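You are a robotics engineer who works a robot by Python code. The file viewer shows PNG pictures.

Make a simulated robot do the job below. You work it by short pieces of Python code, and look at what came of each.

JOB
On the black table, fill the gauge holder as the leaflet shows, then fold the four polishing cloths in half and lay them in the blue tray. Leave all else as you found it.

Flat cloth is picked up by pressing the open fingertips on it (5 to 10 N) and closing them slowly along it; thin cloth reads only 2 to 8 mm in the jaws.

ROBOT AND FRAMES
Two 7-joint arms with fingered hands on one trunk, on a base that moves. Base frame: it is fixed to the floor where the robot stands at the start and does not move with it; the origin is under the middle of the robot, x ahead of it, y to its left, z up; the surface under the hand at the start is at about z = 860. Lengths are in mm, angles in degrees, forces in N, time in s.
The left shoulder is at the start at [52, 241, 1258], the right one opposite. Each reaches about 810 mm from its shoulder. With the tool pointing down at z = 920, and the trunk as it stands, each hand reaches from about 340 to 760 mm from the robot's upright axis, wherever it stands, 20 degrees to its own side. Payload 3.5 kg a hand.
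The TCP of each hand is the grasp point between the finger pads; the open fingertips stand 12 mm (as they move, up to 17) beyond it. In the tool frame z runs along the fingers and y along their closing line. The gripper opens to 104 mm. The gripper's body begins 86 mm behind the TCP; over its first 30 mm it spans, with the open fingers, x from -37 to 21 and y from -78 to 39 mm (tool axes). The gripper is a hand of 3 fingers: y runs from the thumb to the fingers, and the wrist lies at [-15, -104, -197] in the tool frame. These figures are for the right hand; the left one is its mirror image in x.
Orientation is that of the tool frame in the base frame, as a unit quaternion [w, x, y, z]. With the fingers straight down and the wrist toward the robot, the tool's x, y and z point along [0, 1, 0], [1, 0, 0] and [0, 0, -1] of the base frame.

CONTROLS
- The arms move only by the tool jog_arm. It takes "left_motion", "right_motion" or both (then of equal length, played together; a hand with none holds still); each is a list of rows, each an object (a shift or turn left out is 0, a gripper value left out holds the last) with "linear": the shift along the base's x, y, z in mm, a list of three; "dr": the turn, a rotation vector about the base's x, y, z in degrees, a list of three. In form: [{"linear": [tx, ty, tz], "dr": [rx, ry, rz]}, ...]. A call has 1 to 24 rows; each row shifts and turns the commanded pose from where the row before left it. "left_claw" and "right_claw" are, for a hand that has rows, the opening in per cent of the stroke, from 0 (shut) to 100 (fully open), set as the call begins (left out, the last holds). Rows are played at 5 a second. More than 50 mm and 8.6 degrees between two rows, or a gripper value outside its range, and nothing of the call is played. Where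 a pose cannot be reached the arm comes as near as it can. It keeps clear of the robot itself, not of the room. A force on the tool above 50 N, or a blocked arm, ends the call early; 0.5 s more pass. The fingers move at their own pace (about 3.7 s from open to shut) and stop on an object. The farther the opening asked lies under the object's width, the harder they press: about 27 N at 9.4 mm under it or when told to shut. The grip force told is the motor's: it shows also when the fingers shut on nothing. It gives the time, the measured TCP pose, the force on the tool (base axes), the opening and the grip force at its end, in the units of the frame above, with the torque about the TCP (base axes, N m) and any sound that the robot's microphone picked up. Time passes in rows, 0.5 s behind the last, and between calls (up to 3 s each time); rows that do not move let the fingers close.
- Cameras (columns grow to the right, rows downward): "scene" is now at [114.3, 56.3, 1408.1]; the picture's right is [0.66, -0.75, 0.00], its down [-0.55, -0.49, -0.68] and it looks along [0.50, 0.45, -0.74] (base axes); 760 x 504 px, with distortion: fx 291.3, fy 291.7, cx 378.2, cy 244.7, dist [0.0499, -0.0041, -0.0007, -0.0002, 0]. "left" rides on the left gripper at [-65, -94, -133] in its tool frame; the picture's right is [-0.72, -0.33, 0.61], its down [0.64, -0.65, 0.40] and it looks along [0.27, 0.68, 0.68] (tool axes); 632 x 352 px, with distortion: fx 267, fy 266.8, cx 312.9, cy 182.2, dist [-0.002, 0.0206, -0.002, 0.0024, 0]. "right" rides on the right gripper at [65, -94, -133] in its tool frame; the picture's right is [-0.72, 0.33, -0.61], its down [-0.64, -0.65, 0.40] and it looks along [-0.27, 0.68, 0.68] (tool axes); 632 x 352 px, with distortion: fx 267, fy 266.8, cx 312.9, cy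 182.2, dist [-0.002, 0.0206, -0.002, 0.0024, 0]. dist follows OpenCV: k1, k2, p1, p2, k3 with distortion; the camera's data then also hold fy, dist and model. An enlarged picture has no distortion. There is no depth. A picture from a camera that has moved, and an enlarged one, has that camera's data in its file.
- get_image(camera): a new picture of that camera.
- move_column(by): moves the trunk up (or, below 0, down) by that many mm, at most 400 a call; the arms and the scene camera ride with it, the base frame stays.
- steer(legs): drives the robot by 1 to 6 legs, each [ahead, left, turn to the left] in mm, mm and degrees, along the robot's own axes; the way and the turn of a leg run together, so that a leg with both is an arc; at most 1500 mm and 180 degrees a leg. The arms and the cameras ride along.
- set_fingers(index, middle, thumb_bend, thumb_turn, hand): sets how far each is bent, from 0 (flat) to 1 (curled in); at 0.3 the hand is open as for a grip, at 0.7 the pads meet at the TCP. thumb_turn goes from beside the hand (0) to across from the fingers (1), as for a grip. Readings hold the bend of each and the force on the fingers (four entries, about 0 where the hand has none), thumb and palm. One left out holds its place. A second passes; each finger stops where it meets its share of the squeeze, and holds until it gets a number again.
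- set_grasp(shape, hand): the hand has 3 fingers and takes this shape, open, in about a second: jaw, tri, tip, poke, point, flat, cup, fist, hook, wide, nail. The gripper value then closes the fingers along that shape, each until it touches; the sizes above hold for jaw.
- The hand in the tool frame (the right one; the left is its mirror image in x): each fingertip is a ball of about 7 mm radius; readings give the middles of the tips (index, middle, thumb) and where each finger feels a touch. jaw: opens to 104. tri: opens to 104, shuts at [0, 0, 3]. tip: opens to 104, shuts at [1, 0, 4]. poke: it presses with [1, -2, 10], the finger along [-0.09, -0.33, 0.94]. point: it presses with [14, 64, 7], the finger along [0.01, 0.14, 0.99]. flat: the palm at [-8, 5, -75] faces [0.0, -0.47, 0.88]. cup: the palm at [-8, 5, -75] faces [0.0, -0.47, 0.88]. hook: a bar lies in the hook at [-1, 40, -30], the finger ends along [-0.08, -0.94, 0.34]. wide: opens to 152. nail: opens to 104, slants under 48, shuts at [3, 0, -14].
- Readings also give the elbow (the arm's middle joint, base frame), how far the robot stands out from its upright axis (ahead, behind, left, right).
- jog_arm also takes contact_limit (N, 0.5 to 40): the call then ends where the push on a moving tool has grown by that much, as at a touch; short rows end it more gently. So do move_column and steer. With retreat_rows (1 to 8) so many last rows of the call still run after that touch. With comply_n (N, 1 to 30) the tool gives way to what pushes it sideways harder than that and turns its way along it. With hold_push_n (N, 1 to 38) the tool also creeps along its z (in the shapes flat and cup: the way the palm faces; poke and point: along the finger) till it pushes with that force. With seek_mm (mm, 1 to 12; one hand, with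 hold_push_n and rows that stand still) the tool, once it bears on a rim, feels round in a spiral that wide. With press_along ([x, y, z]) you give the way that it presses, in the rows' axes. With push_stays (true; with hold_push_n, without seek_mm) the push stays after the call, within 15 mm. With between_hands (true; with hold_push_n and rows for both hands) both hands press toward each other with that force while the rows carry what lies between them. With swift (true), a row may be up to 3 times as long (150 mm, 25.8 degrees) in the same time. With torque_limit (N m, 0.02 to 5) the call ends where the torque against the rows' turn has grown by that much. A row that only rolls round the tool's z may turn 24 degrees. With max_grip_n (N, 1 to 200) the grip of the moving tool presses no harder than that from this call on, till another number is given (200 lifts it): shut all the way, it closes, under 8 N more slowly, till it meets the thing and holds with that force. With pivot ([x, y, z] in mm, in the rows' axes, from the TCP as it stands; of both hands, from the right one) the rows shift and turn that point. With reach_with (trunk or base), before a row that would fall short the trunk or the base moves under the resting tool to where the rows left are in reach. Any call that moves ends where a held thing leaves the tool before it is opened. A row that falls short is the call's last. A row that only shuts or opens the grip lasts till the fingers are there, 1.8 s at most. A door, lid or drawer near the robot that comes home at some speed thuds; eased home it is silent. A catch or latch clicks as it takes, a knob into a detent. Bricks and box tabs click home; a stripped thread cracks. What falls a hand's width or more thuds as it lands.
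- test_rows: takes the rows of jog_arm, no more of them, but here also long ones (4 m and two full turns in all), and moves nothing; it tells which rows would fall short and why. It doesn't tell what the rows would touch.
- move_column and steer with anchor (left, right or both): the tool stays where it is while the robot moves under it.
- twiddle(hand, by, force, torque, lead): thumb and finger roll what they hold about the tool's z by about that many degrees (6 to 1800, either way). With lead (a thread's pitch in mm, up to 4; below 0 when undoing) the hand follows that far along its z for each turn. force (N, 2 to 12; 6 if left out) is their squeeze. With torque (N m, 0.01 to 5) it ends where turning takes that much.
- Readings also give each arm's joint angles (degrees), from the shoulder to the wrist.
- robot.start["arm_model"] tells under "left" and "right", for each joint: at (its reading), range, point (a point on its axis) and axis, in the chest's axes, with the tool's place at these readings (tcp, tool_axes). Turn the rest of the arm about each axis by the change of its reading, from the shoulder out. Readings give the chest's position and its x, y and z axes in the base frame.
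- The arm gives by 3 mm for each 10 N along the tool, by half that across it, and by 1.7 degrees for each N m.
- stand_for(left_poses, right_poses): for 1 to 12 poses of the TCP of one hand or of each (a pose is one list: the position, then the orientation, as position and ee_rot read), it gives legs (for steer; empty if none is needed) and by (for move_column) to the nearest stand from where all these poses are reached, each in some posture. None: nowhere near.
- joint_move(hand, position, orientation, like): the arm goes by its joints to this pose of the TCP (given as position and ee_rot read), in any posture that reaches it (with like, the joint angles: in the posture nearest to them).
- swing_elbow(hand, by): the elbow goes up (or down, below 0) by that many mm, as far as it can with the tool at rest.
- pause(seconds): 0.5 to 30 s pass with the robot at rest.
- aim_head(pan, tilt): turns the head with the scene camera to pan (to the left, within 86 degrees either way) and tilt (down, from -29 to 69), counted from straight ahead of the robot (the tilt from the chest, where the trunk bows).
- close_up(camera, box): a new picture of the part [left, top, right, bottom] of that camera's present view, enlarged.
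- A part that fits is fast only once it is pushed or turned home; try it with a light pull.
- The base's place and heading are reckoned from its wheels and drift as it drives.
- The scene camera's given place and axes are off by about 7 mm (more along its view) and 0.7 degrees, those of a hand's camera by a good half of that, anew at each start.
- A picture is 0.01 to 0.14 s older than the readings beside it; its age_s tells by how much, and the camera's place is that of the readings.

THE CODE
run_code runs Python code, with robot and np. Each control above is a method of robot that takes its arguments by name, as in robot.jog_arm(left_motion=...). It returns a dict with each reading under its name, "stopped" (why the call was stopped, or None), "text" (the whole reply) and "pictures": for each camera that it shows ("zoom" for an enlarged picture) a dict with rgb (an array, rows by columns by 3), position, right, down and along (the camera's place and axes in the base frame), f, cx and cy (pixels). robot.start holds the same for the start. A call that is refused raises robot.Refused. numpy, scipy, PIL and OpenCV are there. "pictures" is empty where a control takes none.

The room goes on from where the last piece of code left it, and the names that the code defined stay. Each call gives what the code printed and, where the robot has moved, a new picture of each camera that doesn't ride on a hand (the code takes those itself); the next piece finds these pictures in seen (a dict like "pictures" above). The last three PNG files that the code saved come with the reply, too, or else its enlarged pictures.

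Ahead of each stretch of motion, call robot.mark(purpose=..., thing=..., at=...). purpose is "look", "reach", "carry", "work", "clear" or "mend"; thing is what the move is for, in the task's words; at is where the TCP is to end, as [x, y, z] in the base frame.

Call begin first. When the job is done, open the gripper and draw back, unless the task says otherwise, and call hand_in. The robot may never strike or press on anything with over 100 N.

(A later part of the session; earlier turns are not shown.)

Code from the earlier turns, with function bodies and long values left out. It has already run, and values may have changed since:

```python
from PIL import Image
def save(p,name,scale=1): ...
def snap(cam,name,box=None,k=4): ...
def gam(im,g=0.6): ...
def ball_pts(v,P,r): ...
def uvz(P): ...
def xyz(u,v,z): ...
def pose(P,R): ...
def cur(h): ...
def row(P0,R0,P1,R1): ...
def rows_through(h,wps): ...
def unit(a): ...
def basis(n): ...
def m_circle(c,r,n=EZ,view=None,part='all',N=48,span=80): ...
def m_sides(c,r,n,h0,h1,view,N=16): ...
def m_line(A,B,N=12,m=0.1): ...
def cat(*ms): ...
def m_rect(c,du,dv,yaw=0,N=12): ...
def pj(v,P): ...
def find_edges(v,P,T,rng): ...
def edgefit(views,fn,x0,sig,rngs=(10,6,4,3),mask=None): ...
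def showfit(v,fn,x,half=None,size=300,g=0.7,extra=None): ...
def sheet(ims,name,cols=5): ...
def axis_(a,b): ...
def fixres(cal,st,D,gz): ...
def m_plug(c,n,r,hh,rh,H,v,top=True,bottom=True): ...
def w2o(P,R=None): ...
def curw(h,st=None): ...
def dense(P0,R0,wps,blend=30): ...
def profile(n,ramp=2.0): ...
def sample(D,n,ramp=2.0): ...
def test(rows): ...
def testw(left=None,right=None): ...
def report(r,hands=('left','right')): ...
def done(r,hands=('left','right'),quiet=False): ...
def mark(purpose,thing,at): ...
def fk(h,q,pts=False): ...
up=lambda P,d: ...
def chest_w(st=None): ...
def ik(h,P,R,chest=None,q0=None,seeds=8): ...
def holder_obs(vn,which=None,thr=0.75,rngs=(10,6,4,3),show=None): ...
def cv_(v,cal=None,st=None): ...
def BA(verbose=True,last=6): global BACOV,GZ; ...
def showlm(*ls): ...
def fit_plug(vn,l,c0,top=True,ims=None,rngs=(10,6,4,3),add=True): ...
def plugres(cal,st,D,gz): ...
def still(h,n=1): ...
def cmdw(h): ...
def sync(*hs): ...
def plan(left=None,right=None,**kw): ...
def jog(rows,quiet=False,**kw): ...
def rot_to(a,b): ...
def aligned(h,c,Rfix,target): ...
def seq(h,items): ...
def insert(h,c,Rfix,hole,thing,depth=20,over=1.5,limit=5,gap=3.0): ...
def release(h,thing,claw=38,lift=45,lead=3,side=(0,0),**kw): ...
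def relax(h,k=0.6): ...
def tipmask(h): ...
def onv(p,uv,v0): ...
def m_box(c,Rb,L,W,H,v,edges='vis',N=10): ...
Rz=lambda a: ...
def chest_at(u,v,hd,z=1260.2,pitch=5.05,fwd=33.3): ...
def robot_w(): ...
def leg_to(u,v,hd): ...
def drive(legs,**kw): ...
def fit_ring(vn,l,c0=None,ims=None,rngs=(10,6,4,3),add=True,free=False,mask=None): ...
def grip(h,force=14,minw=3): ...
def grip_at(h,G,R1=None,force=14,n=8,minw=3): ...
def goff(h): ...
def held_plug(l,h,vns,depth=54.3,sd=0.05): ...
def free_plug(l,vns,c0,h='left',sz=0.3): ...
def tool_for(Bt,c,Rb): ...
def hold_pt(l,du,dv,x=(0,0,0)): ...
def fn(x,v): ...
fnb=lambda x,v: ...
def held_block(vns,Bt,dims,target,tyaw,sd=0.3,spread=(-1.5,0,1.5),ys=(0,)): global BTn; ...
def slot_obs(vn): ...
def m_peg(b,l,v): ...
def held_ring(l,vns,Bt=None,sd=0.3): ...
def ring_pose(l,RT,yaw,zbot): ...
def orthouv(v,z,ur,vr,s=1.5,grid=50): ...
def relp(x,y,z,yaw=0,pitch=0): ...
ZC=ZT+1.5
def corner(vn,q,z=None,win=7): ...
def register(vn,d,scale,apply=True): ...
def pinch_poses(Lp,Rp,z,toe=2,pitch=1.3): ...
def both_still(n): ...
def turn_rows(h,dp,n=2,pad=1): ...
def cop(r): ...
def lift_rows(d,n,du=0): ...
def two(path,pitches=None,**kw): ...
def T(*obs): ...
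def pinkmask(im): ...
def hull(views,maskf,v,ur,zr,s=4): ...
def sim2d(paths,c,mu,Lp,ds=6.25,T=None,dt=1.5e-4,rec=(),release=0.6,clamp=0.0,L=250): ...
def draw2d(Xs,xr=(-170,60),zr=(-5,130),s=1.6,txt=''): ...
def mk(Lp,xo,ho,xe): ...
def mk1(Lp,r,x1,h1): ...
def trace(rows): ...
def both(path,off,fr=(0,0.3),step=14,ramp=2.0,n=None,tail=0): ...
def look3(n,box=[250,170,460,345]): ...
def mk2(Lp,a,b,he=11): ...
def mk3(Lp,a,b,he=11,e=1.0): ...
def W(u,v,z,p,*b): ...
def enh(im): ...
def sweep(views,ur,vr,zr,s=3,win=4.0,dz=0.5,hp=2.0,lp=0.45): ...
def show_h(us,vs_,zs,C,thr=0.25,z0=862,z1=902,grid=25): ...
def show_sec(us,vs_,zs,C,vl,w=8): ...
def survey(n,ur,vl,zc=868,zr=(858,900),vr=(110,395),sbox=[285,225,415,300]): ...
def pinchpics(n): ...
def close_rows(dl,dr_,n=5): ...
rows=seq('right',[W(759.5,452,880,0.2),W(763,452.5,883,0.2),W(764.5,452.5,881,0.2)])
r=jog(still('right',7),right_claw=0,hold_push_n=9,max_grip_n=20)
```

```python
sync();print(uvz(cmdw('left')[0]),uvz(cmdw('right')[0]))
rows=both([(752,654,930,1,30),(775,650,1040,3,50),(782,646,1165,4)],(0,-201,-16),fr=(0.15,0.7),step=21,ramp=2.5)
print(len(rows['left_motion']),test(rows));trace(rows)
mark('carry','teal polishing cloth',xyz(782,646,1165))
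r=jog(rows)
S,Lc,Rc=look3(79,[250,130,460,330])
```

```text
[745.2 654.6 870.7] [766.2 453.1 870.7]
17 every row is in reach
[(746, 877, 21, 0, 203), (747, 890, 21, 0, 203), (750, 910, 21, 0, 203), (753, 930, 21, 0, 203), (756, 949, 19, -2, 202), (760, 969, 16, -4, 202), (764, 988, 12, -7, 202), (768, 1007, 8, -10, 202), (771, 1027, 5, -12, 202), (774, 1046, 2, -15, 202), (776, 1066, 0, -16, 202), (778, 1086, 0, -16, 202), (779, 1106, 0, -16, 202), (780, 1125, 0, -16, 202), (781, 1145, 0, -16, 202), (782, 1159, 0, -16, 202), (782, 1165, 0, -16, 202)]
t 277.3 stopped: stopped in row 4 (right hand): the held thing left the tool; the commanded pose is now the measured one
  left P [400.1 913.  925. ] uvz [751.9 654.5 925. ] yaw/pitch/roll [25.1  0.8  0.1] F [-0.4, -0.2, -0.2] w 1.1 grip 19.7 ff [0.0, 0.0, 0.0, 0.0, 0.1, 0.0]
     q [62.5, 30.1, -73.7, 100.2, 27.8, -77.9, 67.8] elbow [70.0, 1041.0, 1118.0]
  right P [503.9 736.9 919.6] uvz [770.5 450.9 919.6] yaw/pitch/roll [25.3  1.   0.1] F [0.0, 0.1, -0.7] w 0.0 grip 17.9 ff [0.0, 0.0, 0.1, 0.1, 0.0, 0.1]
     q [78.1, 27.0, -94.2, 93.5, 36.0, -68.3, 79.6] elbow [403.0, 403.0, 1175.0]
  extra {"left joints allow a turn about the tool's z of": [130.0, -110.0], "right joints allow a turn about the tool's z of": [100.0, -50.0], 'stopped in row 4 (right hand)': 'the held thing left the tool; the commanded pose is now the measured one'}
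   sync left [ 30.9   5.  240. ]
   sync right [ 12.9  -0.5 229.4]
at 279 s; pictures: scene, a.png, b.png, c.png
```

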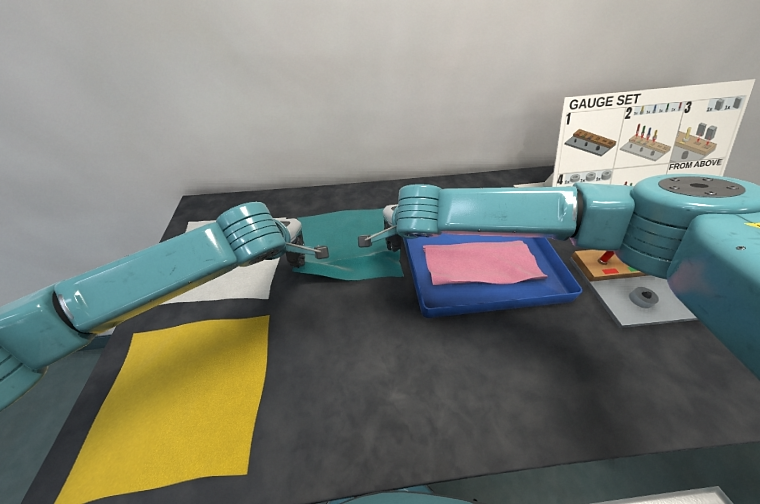

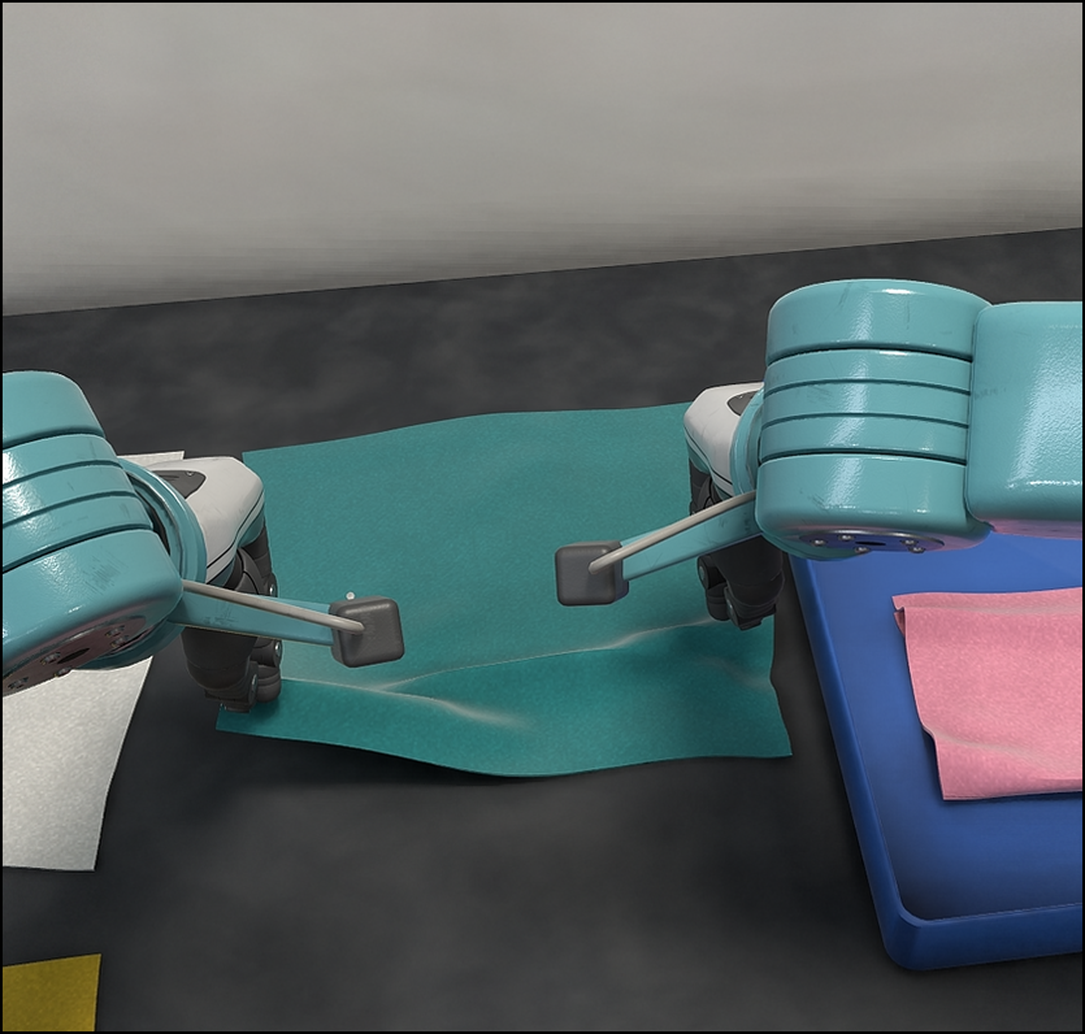

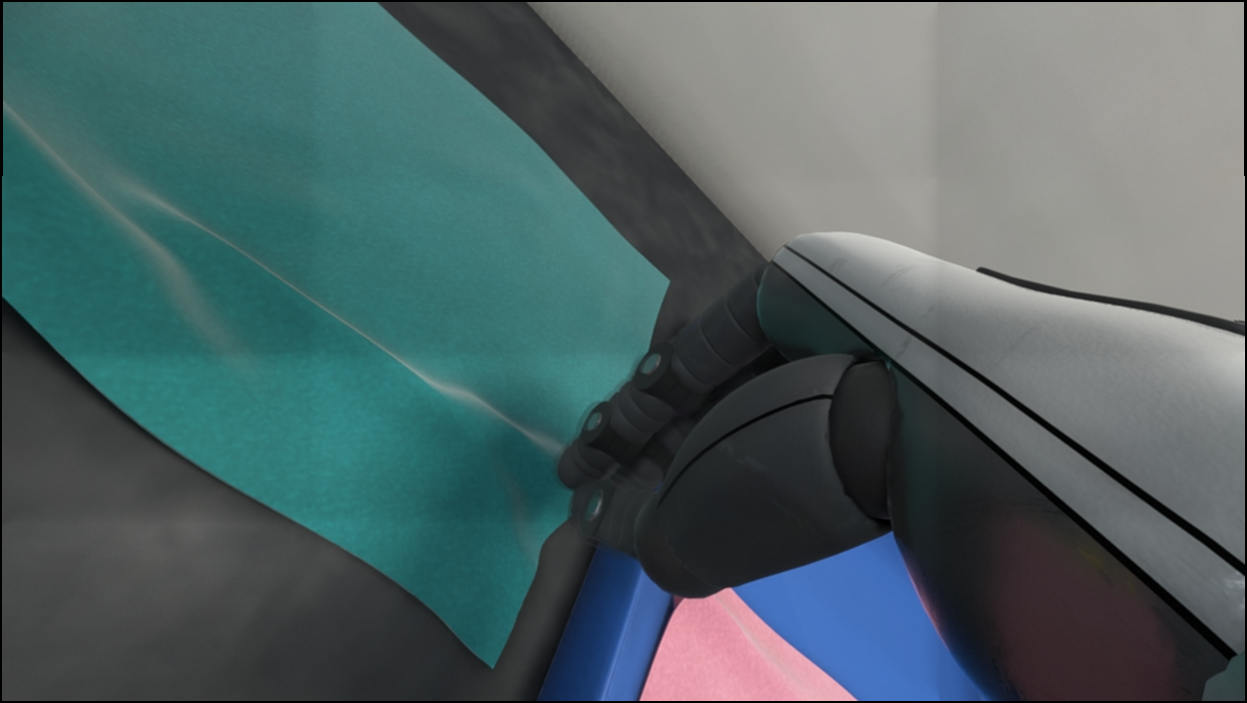

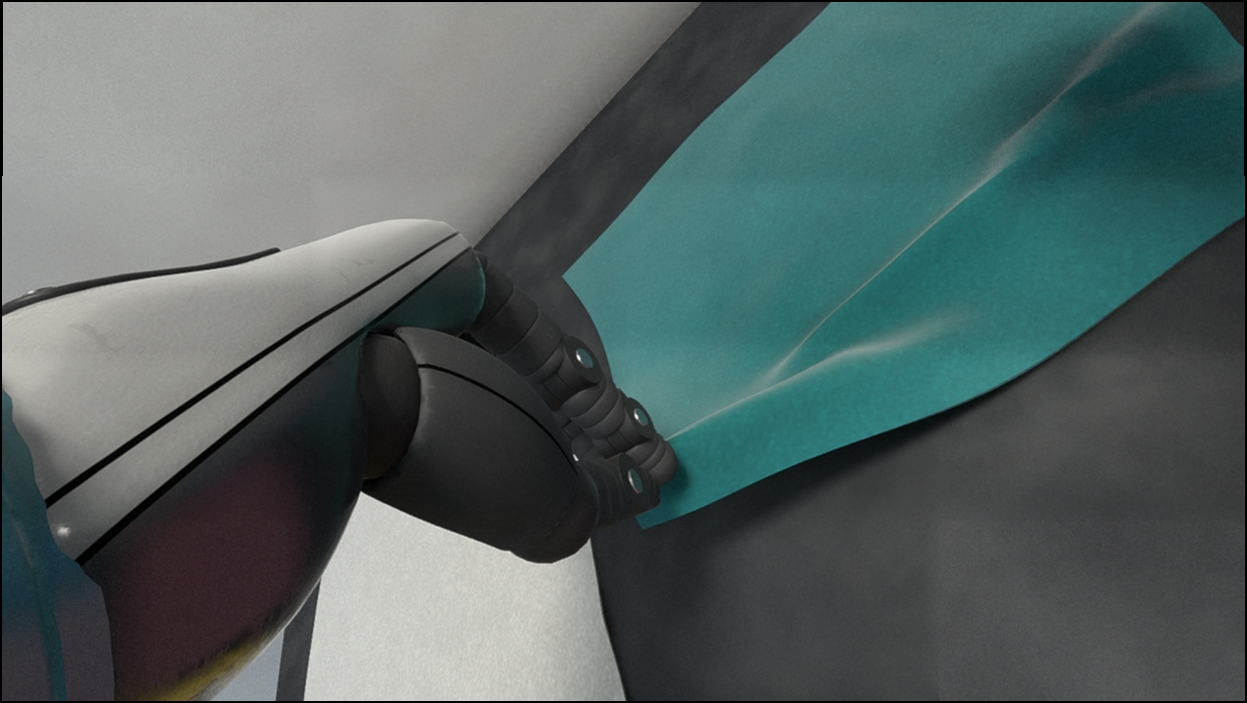

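```python
snap('right','r80',[0,60,330,352],4);snap('left','l80',[400,0,632,300],4);snap('scene','s80',[330,215,420,300],6)
sheet([gam(orthouv(k,ZC,(705,860),(410,600),3.6,10),0.75) for k in('s80','r80')],'a.png',2)
SW=sweep([cv_(k+'80') for k in 'lrs'],(720,850),(425,580),(856,895),win=2.5,hp=1.2,lp=0.35)
sheet(show_sec(*SW,[560,530,500,480,465,452,443,436],w=4),'b.png',2)
```

```text
at 279 s; pictures: a.png, b.png
```

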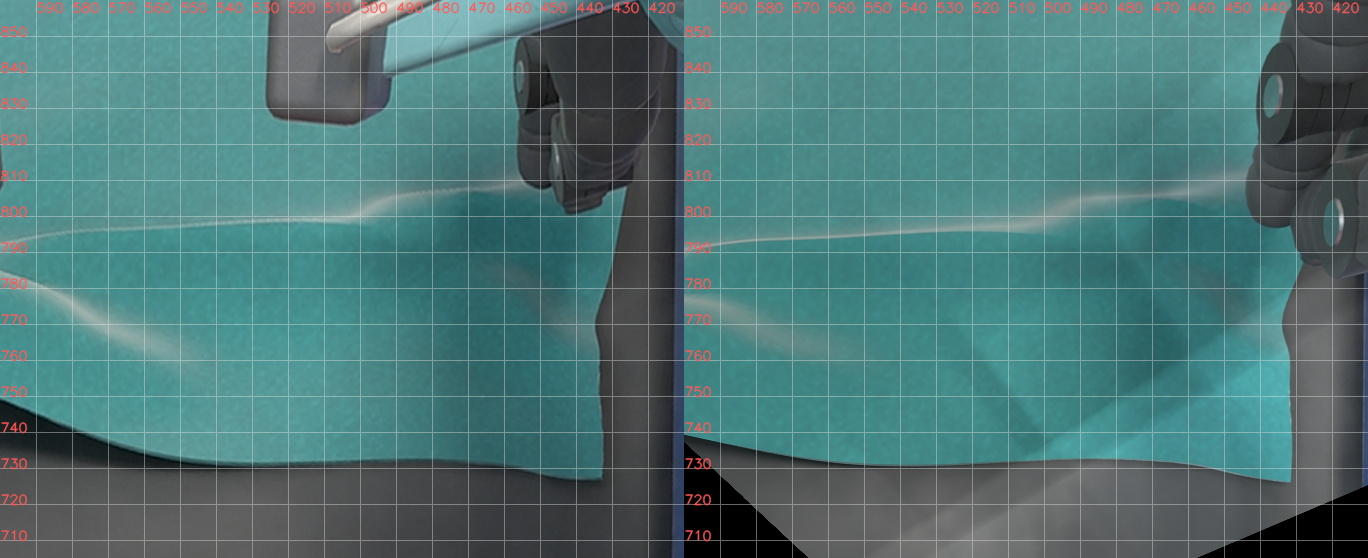

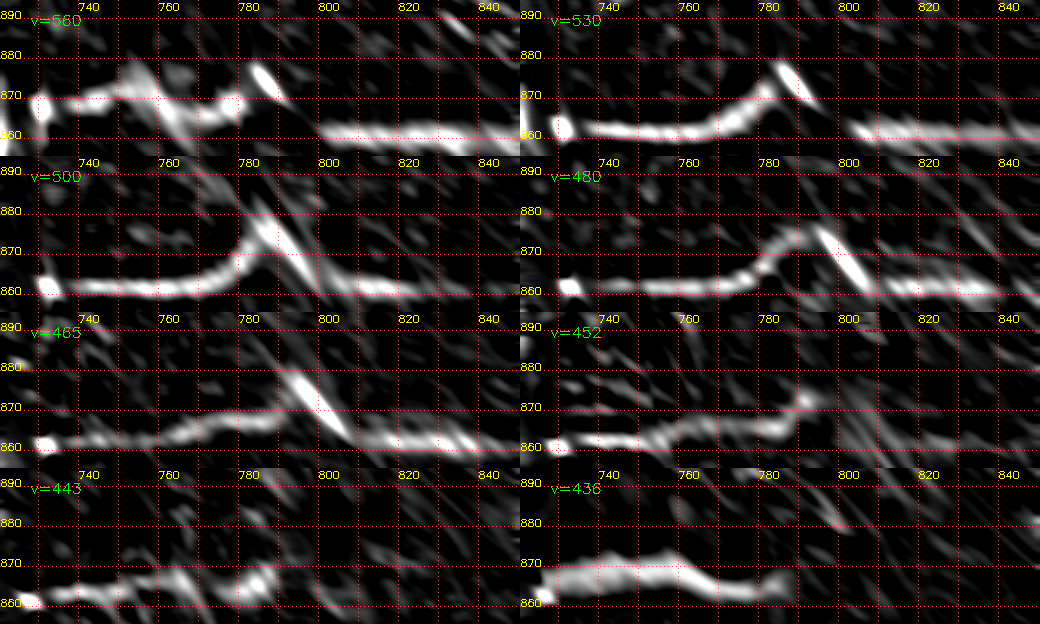

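```python
rows=plan([W(750,652,900,0.5)],[W(757,449,897,0.1,12),W(756,449,877.5,0.1)],n=7,ramp=1.6)
mark('mend','teal polishing cloth',xyz(756,449,872))
r=jog(rows,quiet=True,right_claw=25)
r=jog(still('right',4),hold_push_n=8);cop(r);print({k:v for k,v in r.items() if 'tips' in k})
pinchpics(81)
```

```text
t 281.9 stopped: None
  right P [492.3 729.8 872.5] uvz [756.9 449.4 872.5] yaw/pitch/roll [25.4  0.2  0.3] F [-0.8, -1.8, 8.8] w 25.0 grip 0.0 ff [0.0, 0.1, 0.1, 0.1, 0.0, 0.0]
     q [72.6, 26.4, -95.4, 91.1, 31.0, -65.3, 81.6] elbow [394.0, 402.0, 1148.0]
  extra {'left_mean force': [0.25, 0.48, 0.5], 'right_mean force': [-0.42, -0.36, 3.26], "right joints allow a turn about the tool's z of": [100.0, -40.0]}
   sync right [-0.7 -0.8  5. ]
left F tool [ 0.5  0.4 -0.5] T tool [0.07, -0.05, 0.04] centre of push x,y [ -96. -133.]
right F tool [-1.2 -1.5 -8.8] T tool [0.04, -0.05, 0.03] centre of push x,y [-5. -5.]
{'left_fingertips': [[-6.0, -4.0, 0.8], [11.1, 7.0, 1.6], [4.7, -5.5, 1.0]], 'right_fingertips': [[5.5, 20.3, 4.0], [-11.1, 19.5, 4.2], [-0.7, -21.8, 2.2]]}
at 284 s; pictures: scene, b.png
```

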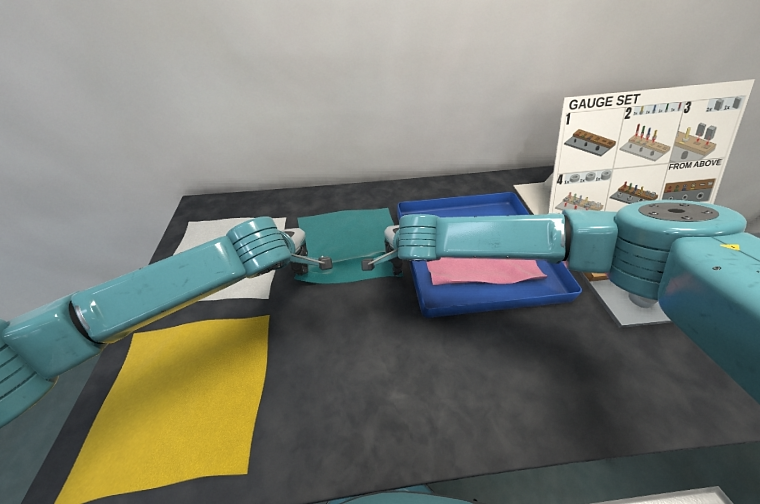

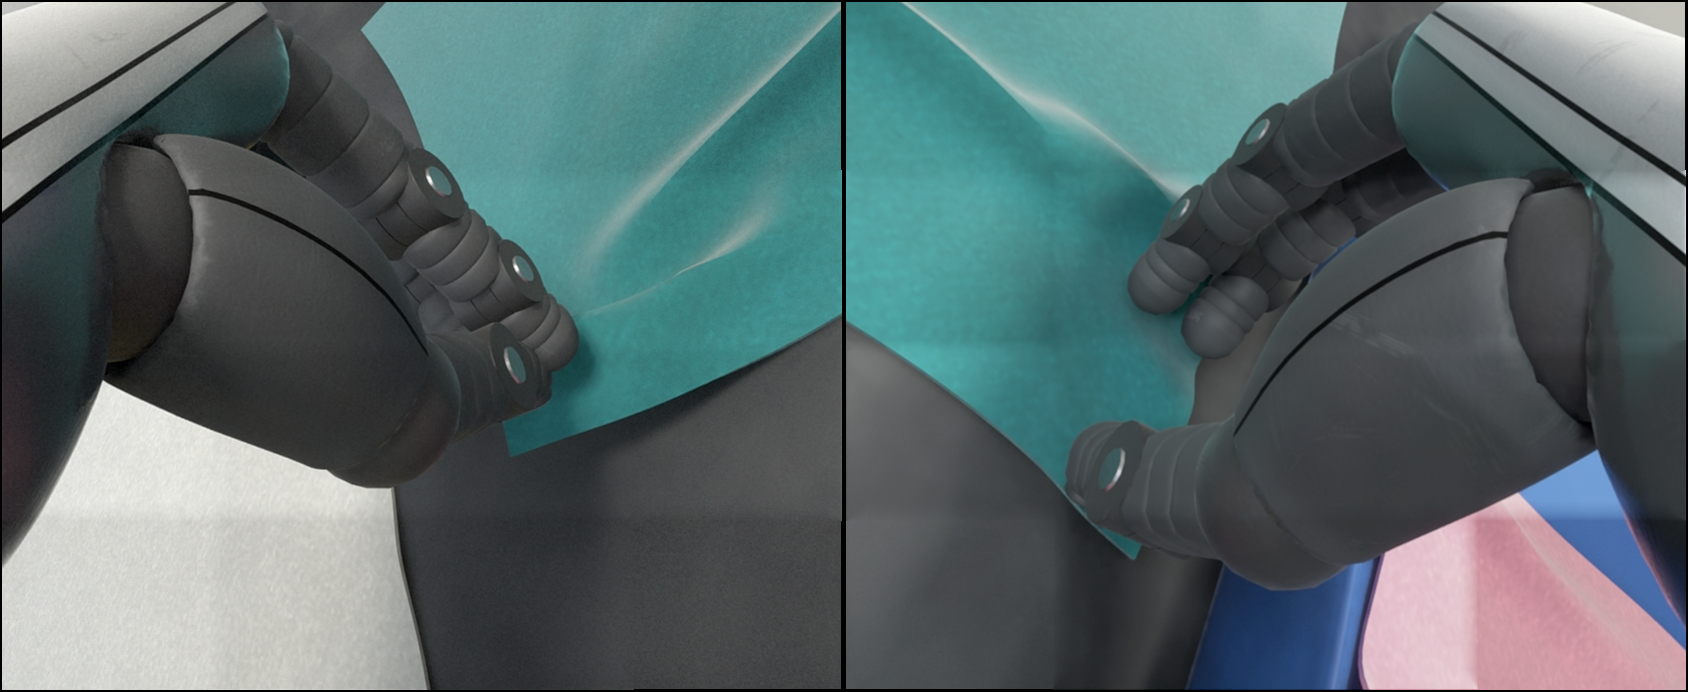

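```python
r=jog(still('right',3),right_claw=13,hold_push_n=8,max_grip_n=20);cop(r);print({k:v for k,v in r.items() if 'tips' in k})
snap('right','r82',[250,170,370,310],6);im=gam(cv_('r82')['rgb'],0.7);Image.fromarray(im).resize((im.shape[1]*4//3,im.shape[0]*4//3),Image.LANCZOS).save('b.png')
```

```text
t 288.7 stopped: None
  right P [492.4 730.2 870.6] uvz [757.2 449.7 870.6] yaw/pitch/roll [25.4  0.3  0.3] F [0.8, 0.4, 6.8] w 10.6 grip 3.2 ff [0.1, 0.1, 0.0, 0.0, 0.1, 0.0]
     q [72.4, 26.4, -95.4, 91.0, 30.6, -65.0, 81.7] elbow [394.0, 402.0, 1147.0]
  extra {'left_mean force': [0.01, 0.33, 0.37], 'right_mean force': [0.99, 0.51, 5.5], "right joints allow a turn about the tool's z of": [90.0, -40.0]}
   sync right [-0.1 -0.4  1.9]
left F tool [ 0.3  0.  -0.4] T tool [0.02, -0.02, 0.03] centre of push x,y [-59. -54.]
right F tool [ 0.1  0.9 -6.8] T tool [-0.06, 0.03, -0.0] centre of push x,y [4. 8.]
{'left_fingertips': [[-6.0, -4.0, 0.8], [11.1, 7.0, 1.6], [4.7, -5.5, 1.0]], 'right_fingertips': [[6.3, 6.9, 1.3], [-11.5, 7.7, 2.3], [0.6, -8.3, 1.1]]}
at 289 s; pictures: scene, b.png
```

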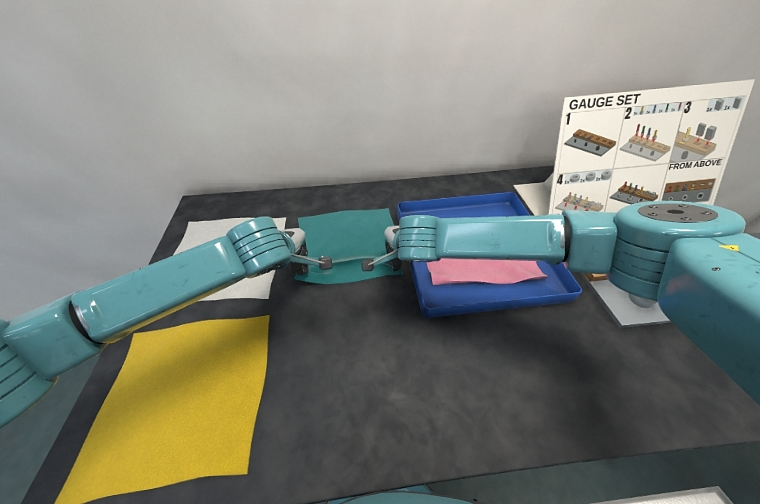

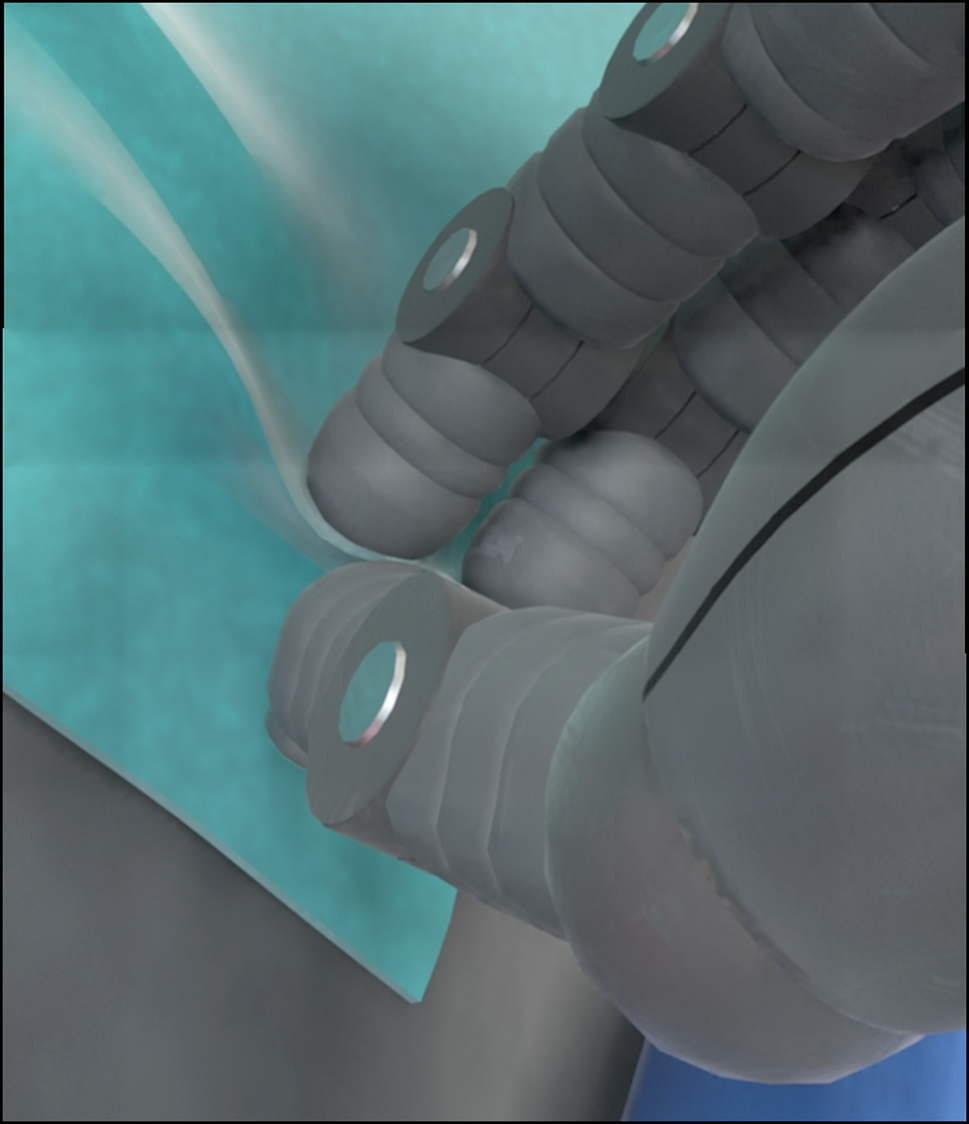

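```python
r=jog(still('right',4),right_claw=0,hold_push_n=7,max_grip_n=20);print({k:v for k,v in r.items() if 'tips' in k})
snap('right','r83',[250,170,370,310],6);im=gam(cv_('r83')['rgb'],0.7);Image.fromarray(im).save('a.png')
if r['right_gripper_force']>15:
    mark('carry','teal polishing cloth',xyz(757,450,897))
    r=jog(plan(None,[W(757.5,450,901,0.3)],step=9,ramp=1.3));print({k:v for k,v in r.items() if 'tips' in k})
    snap('right','r84',None,2);save(cv_('r84'),'b.png',1)
```

```text
t 290.9 stopped: None
  right P [492.7 730.5 871.6] uvz [757.7 449.8 871.6] yaw/pitch/roll [25.4  0.4  0.4] F [0.5, 0.0, 9.2] w 1.1 grip 20.2 ff [0.1, 0.0, 0.0, 0.1, 0.0, 0.0]
     q [72.4, 26.5, -95.3, 91.1, 30.6, -65.0, 81.7] elbow [394.0, 401.0, 1147.0]
  extra {'left_mean force': [-0.01, 0.28, 0.34], 'right_mean force': [0.65, 0.07, 7.52], "right joints allow a turn about the tool's z of": [90.0, -40.0]}
   sync right [-0.4 -0.3 -1. ]
{'left_fingertips': [[-6.0, -4.0, 0.8], [11.1, 7.0, 1.6], [4.7, -5.5, 1.0]], 'right_fingertips': [[6.1, 5.1, 3.2], [-11.3, 1.7, 1.5], [1.1, -5.6, 0.9]]}
t 293.0 stopped: None
  right P [491.1 729.1 896.1] uvz [755.5 449.3 896.1] yaw/pitch/roll [25.4  0.1 -0.2] F [0.8, 0.3, -0.7] w 0.0 grip 19.9 ff [0.1, 0.0, 0.0, 0.0, 0.0, 0.0]
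     q [74.4, 27.4, -93.8, 94.5, 32.9, -68.7, 80.5] elbow [398.0, 398.0, 1158.0]
  extra {"right joints allow a turn about the tool's z of": [100.0, -50.0]}
   sync right [1.5 1.5 4.9]
{'left_fingertips': [[-6.0, -4.0, 0.8], [11.1, 7.0, 1.6], [4.7, -5.5, 1.0]], 'right_fingertips': [[3.5, 4.5, 2.1], [-11.1, 3.4, 3.0], [-1.2, -4.4, 1.6]]}
at 293 s; pictures: scene, a.png, b.png
```

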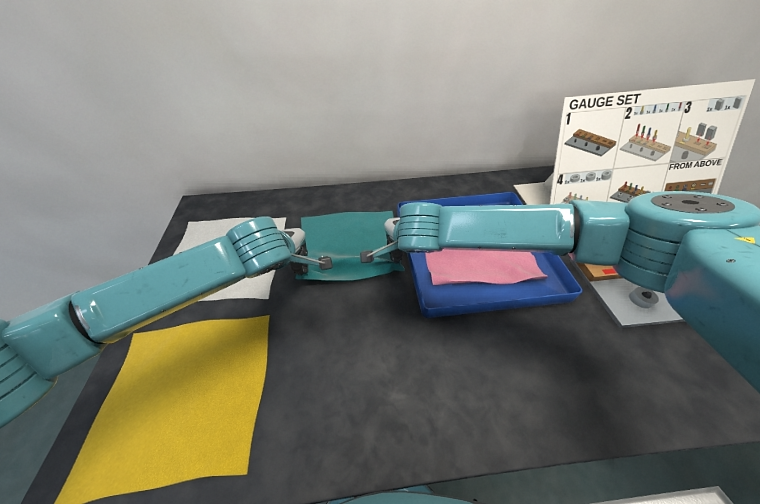

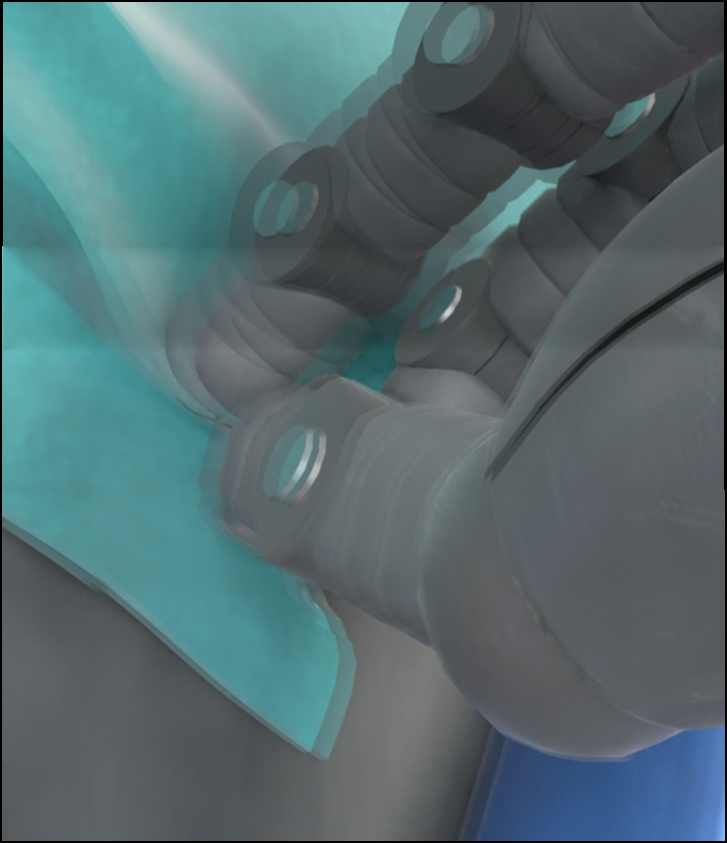

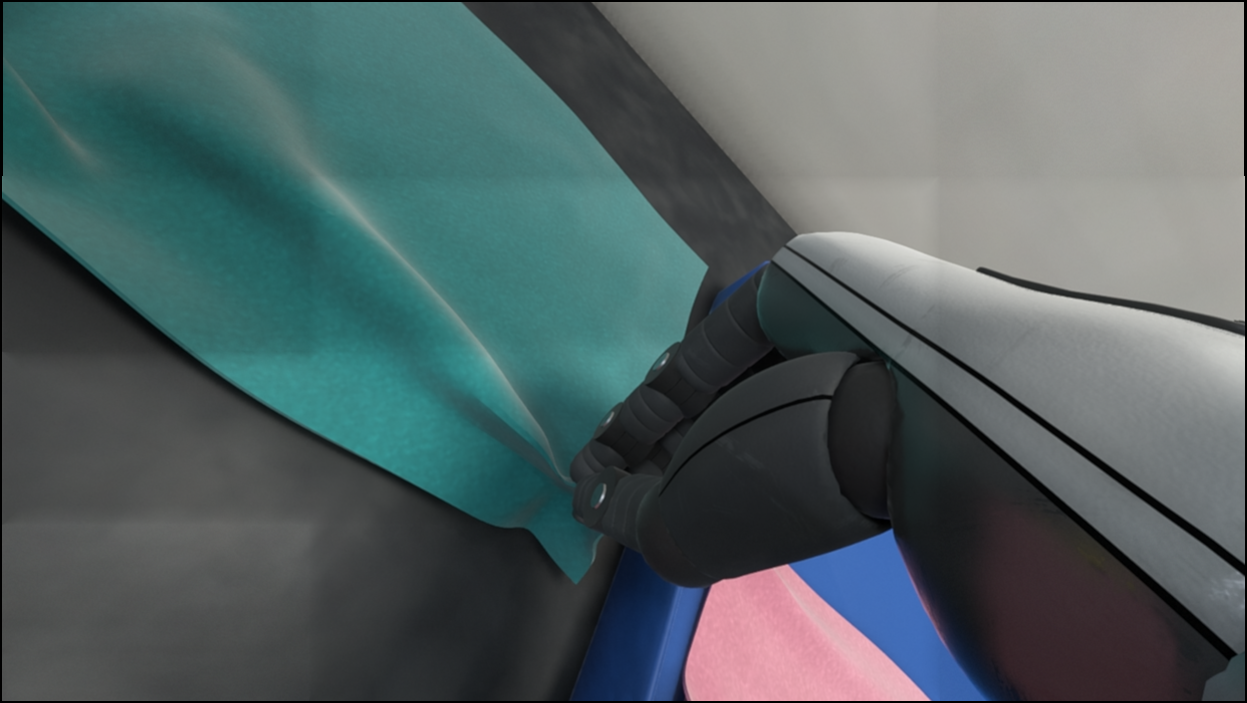

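```python
sync();print(uvz(cmdw('left')[0]),uvz(cmdw('right')[0]))
rows=both([(756,651,950,1,30),(775,649,1050,3,50),(782,646,1165,4)],(0,-202,-12),fr=(0.05,0.6),step=17,ramp=2.5)
print(len(rows['left_motion']),test(rows))
mark('carry','teal polishing cloth',xyz(782,646,1165))
r=jog(rows)
S,Lc,Rc=look3(85,[250,130,440,255])
```

```text
[750.6 652.3 900.1] [755.5 449.3 896.1]
18 every row is in reach
t 297.1 stopped: None
  left P [ 430.4  917.3 1165.1] uvz [ 781.2  645.4 1165.1] yaw/pitch/roll [25.5  3.5 -0.1] F [-0.2, -0.2, -0.5] w 0.9 grip 19.6 ff [0.0, 0.0, 0.0, 0.0, 0.0, 0.0]
     q [86.8, 24.1, -60.2, 97.4, 47.1, -98.7, 58.1] elbow [125.0, 1038.0, 1231.0]
  right P [ 517.8  735.5 1152.9] uvz [ 782.5  443.7 1152.9] yaw/pitch/roll [25.2  3.8 -0.2] F [0.0, 0.1, -0.7] w 0.0 grip 20.1 ff [0.1, 0.0, 0.1, 0.0, 0.0, 0.0]
     q [99.2, 28.7, -79.7, 98.0, 57.4, -86.5, 67.4] elbow [414.0, 398.0, 1284.0]
  extra {"left joints allow a turn about the tool's z of": [120.0, -100.0], "right joints allow a turn about the tool's z of": [100.0, -120.0]}
at 298 s; pictures: scene, a.png, b.png, c.png
```

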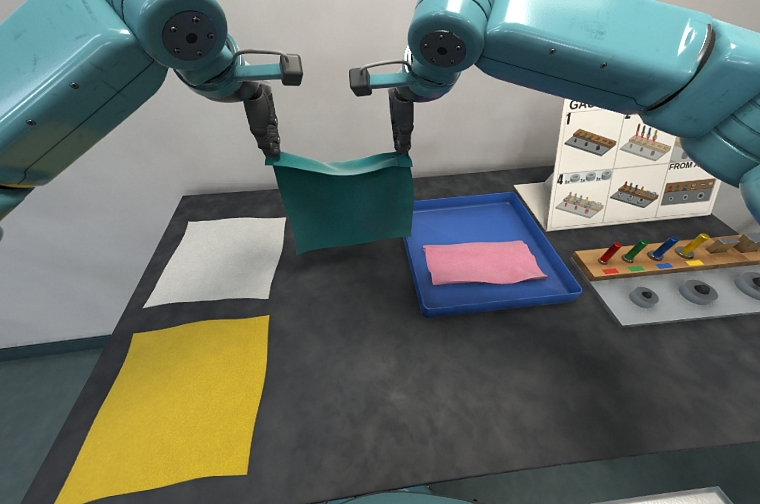

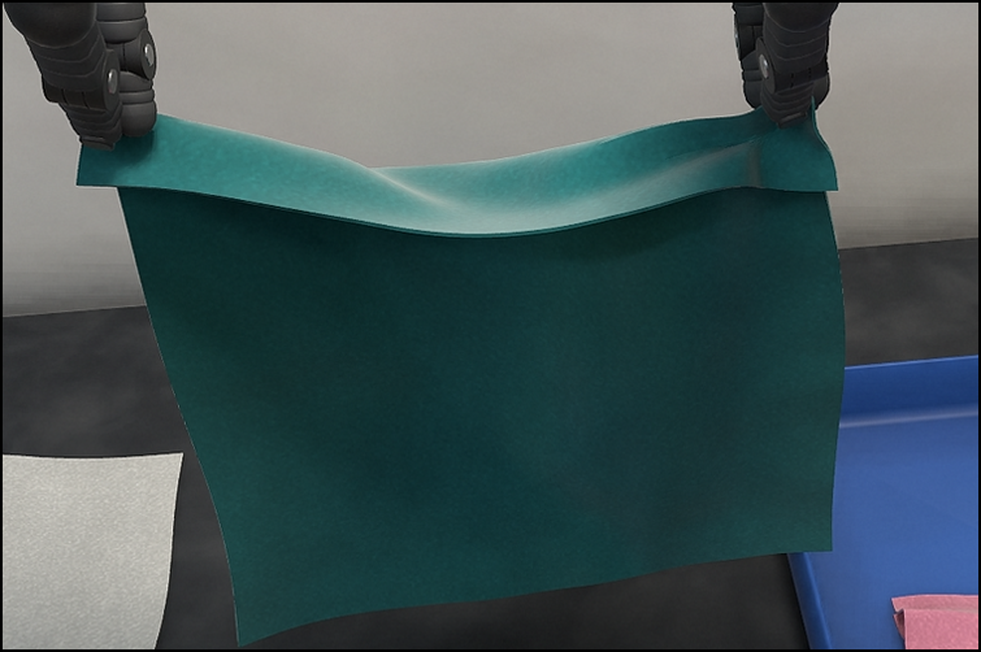

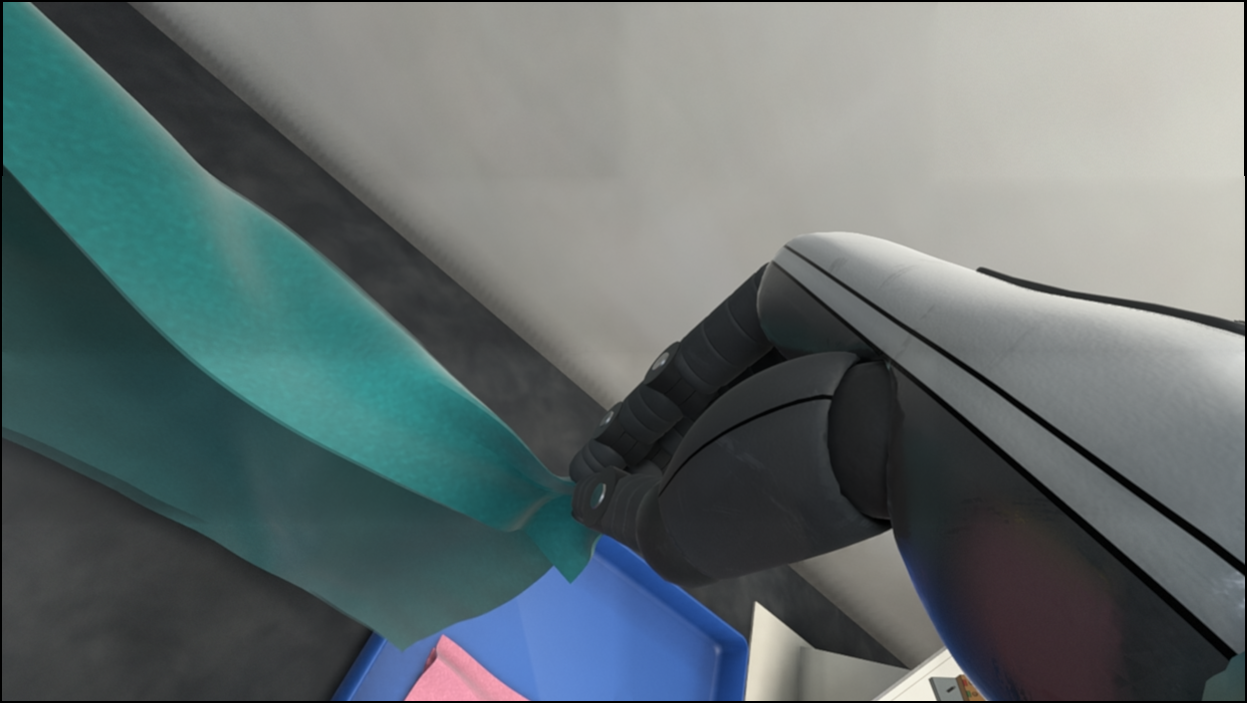

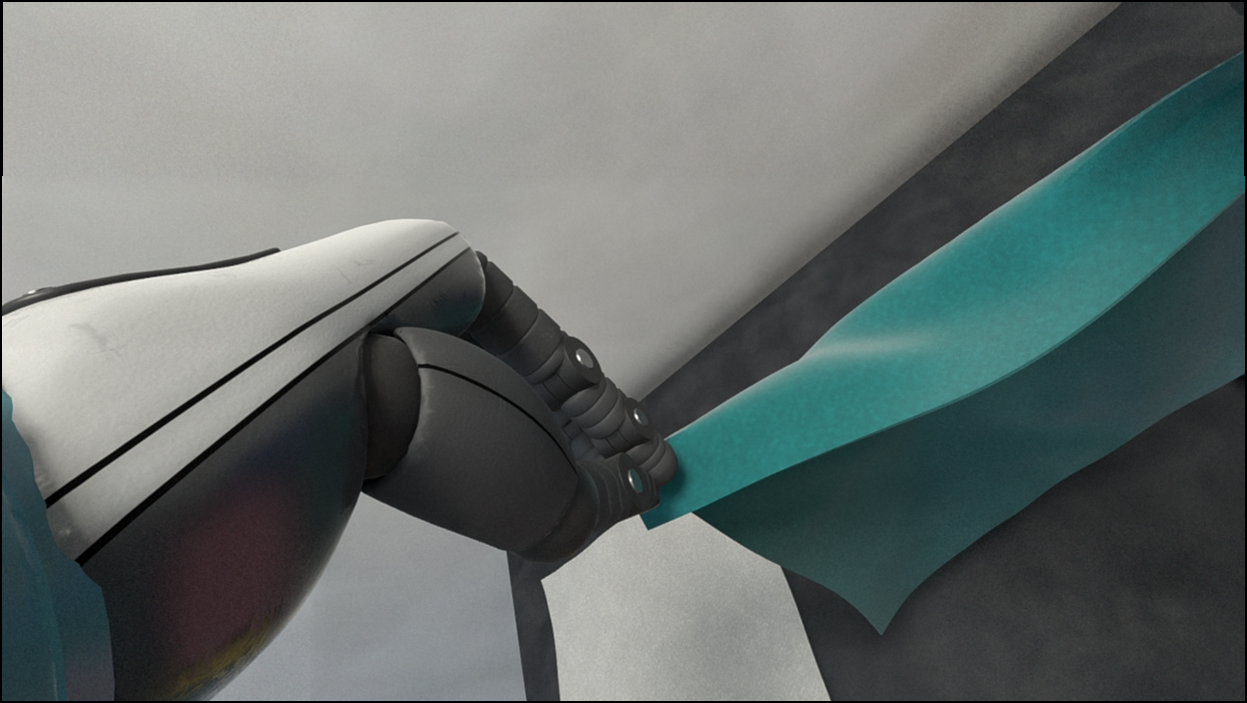

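```python
S,Lc,Rc=look3(86,[250,130,440,256])
k=1.3
print('BL',T((S,np.array([239,645])/k),(Lc,[881,634])))
print('BR',T((S,np.array([831,551])/k),(Rc,[402,650])))
print('TL',T((S,np.array([77,185])/k),(Lc,[648,529])))
print('TR',T((S,np.array([837,190])/k),(Rc,[571,583])))
```

```text
BL (array([760.1, 656.4, 935.8]), [0.1, 0.1])
BR (array([767.8, 413. , 946.8]), [0.7, 0.7])
TL (array([ 774.6,  662.4, 1140.9]), [0.0, 0.0])
TR (array([ 764.7,  425.6, 1123.6]), [0.8, 0.8])
at 298 s; pictures: a.png, b.png, c.png
```

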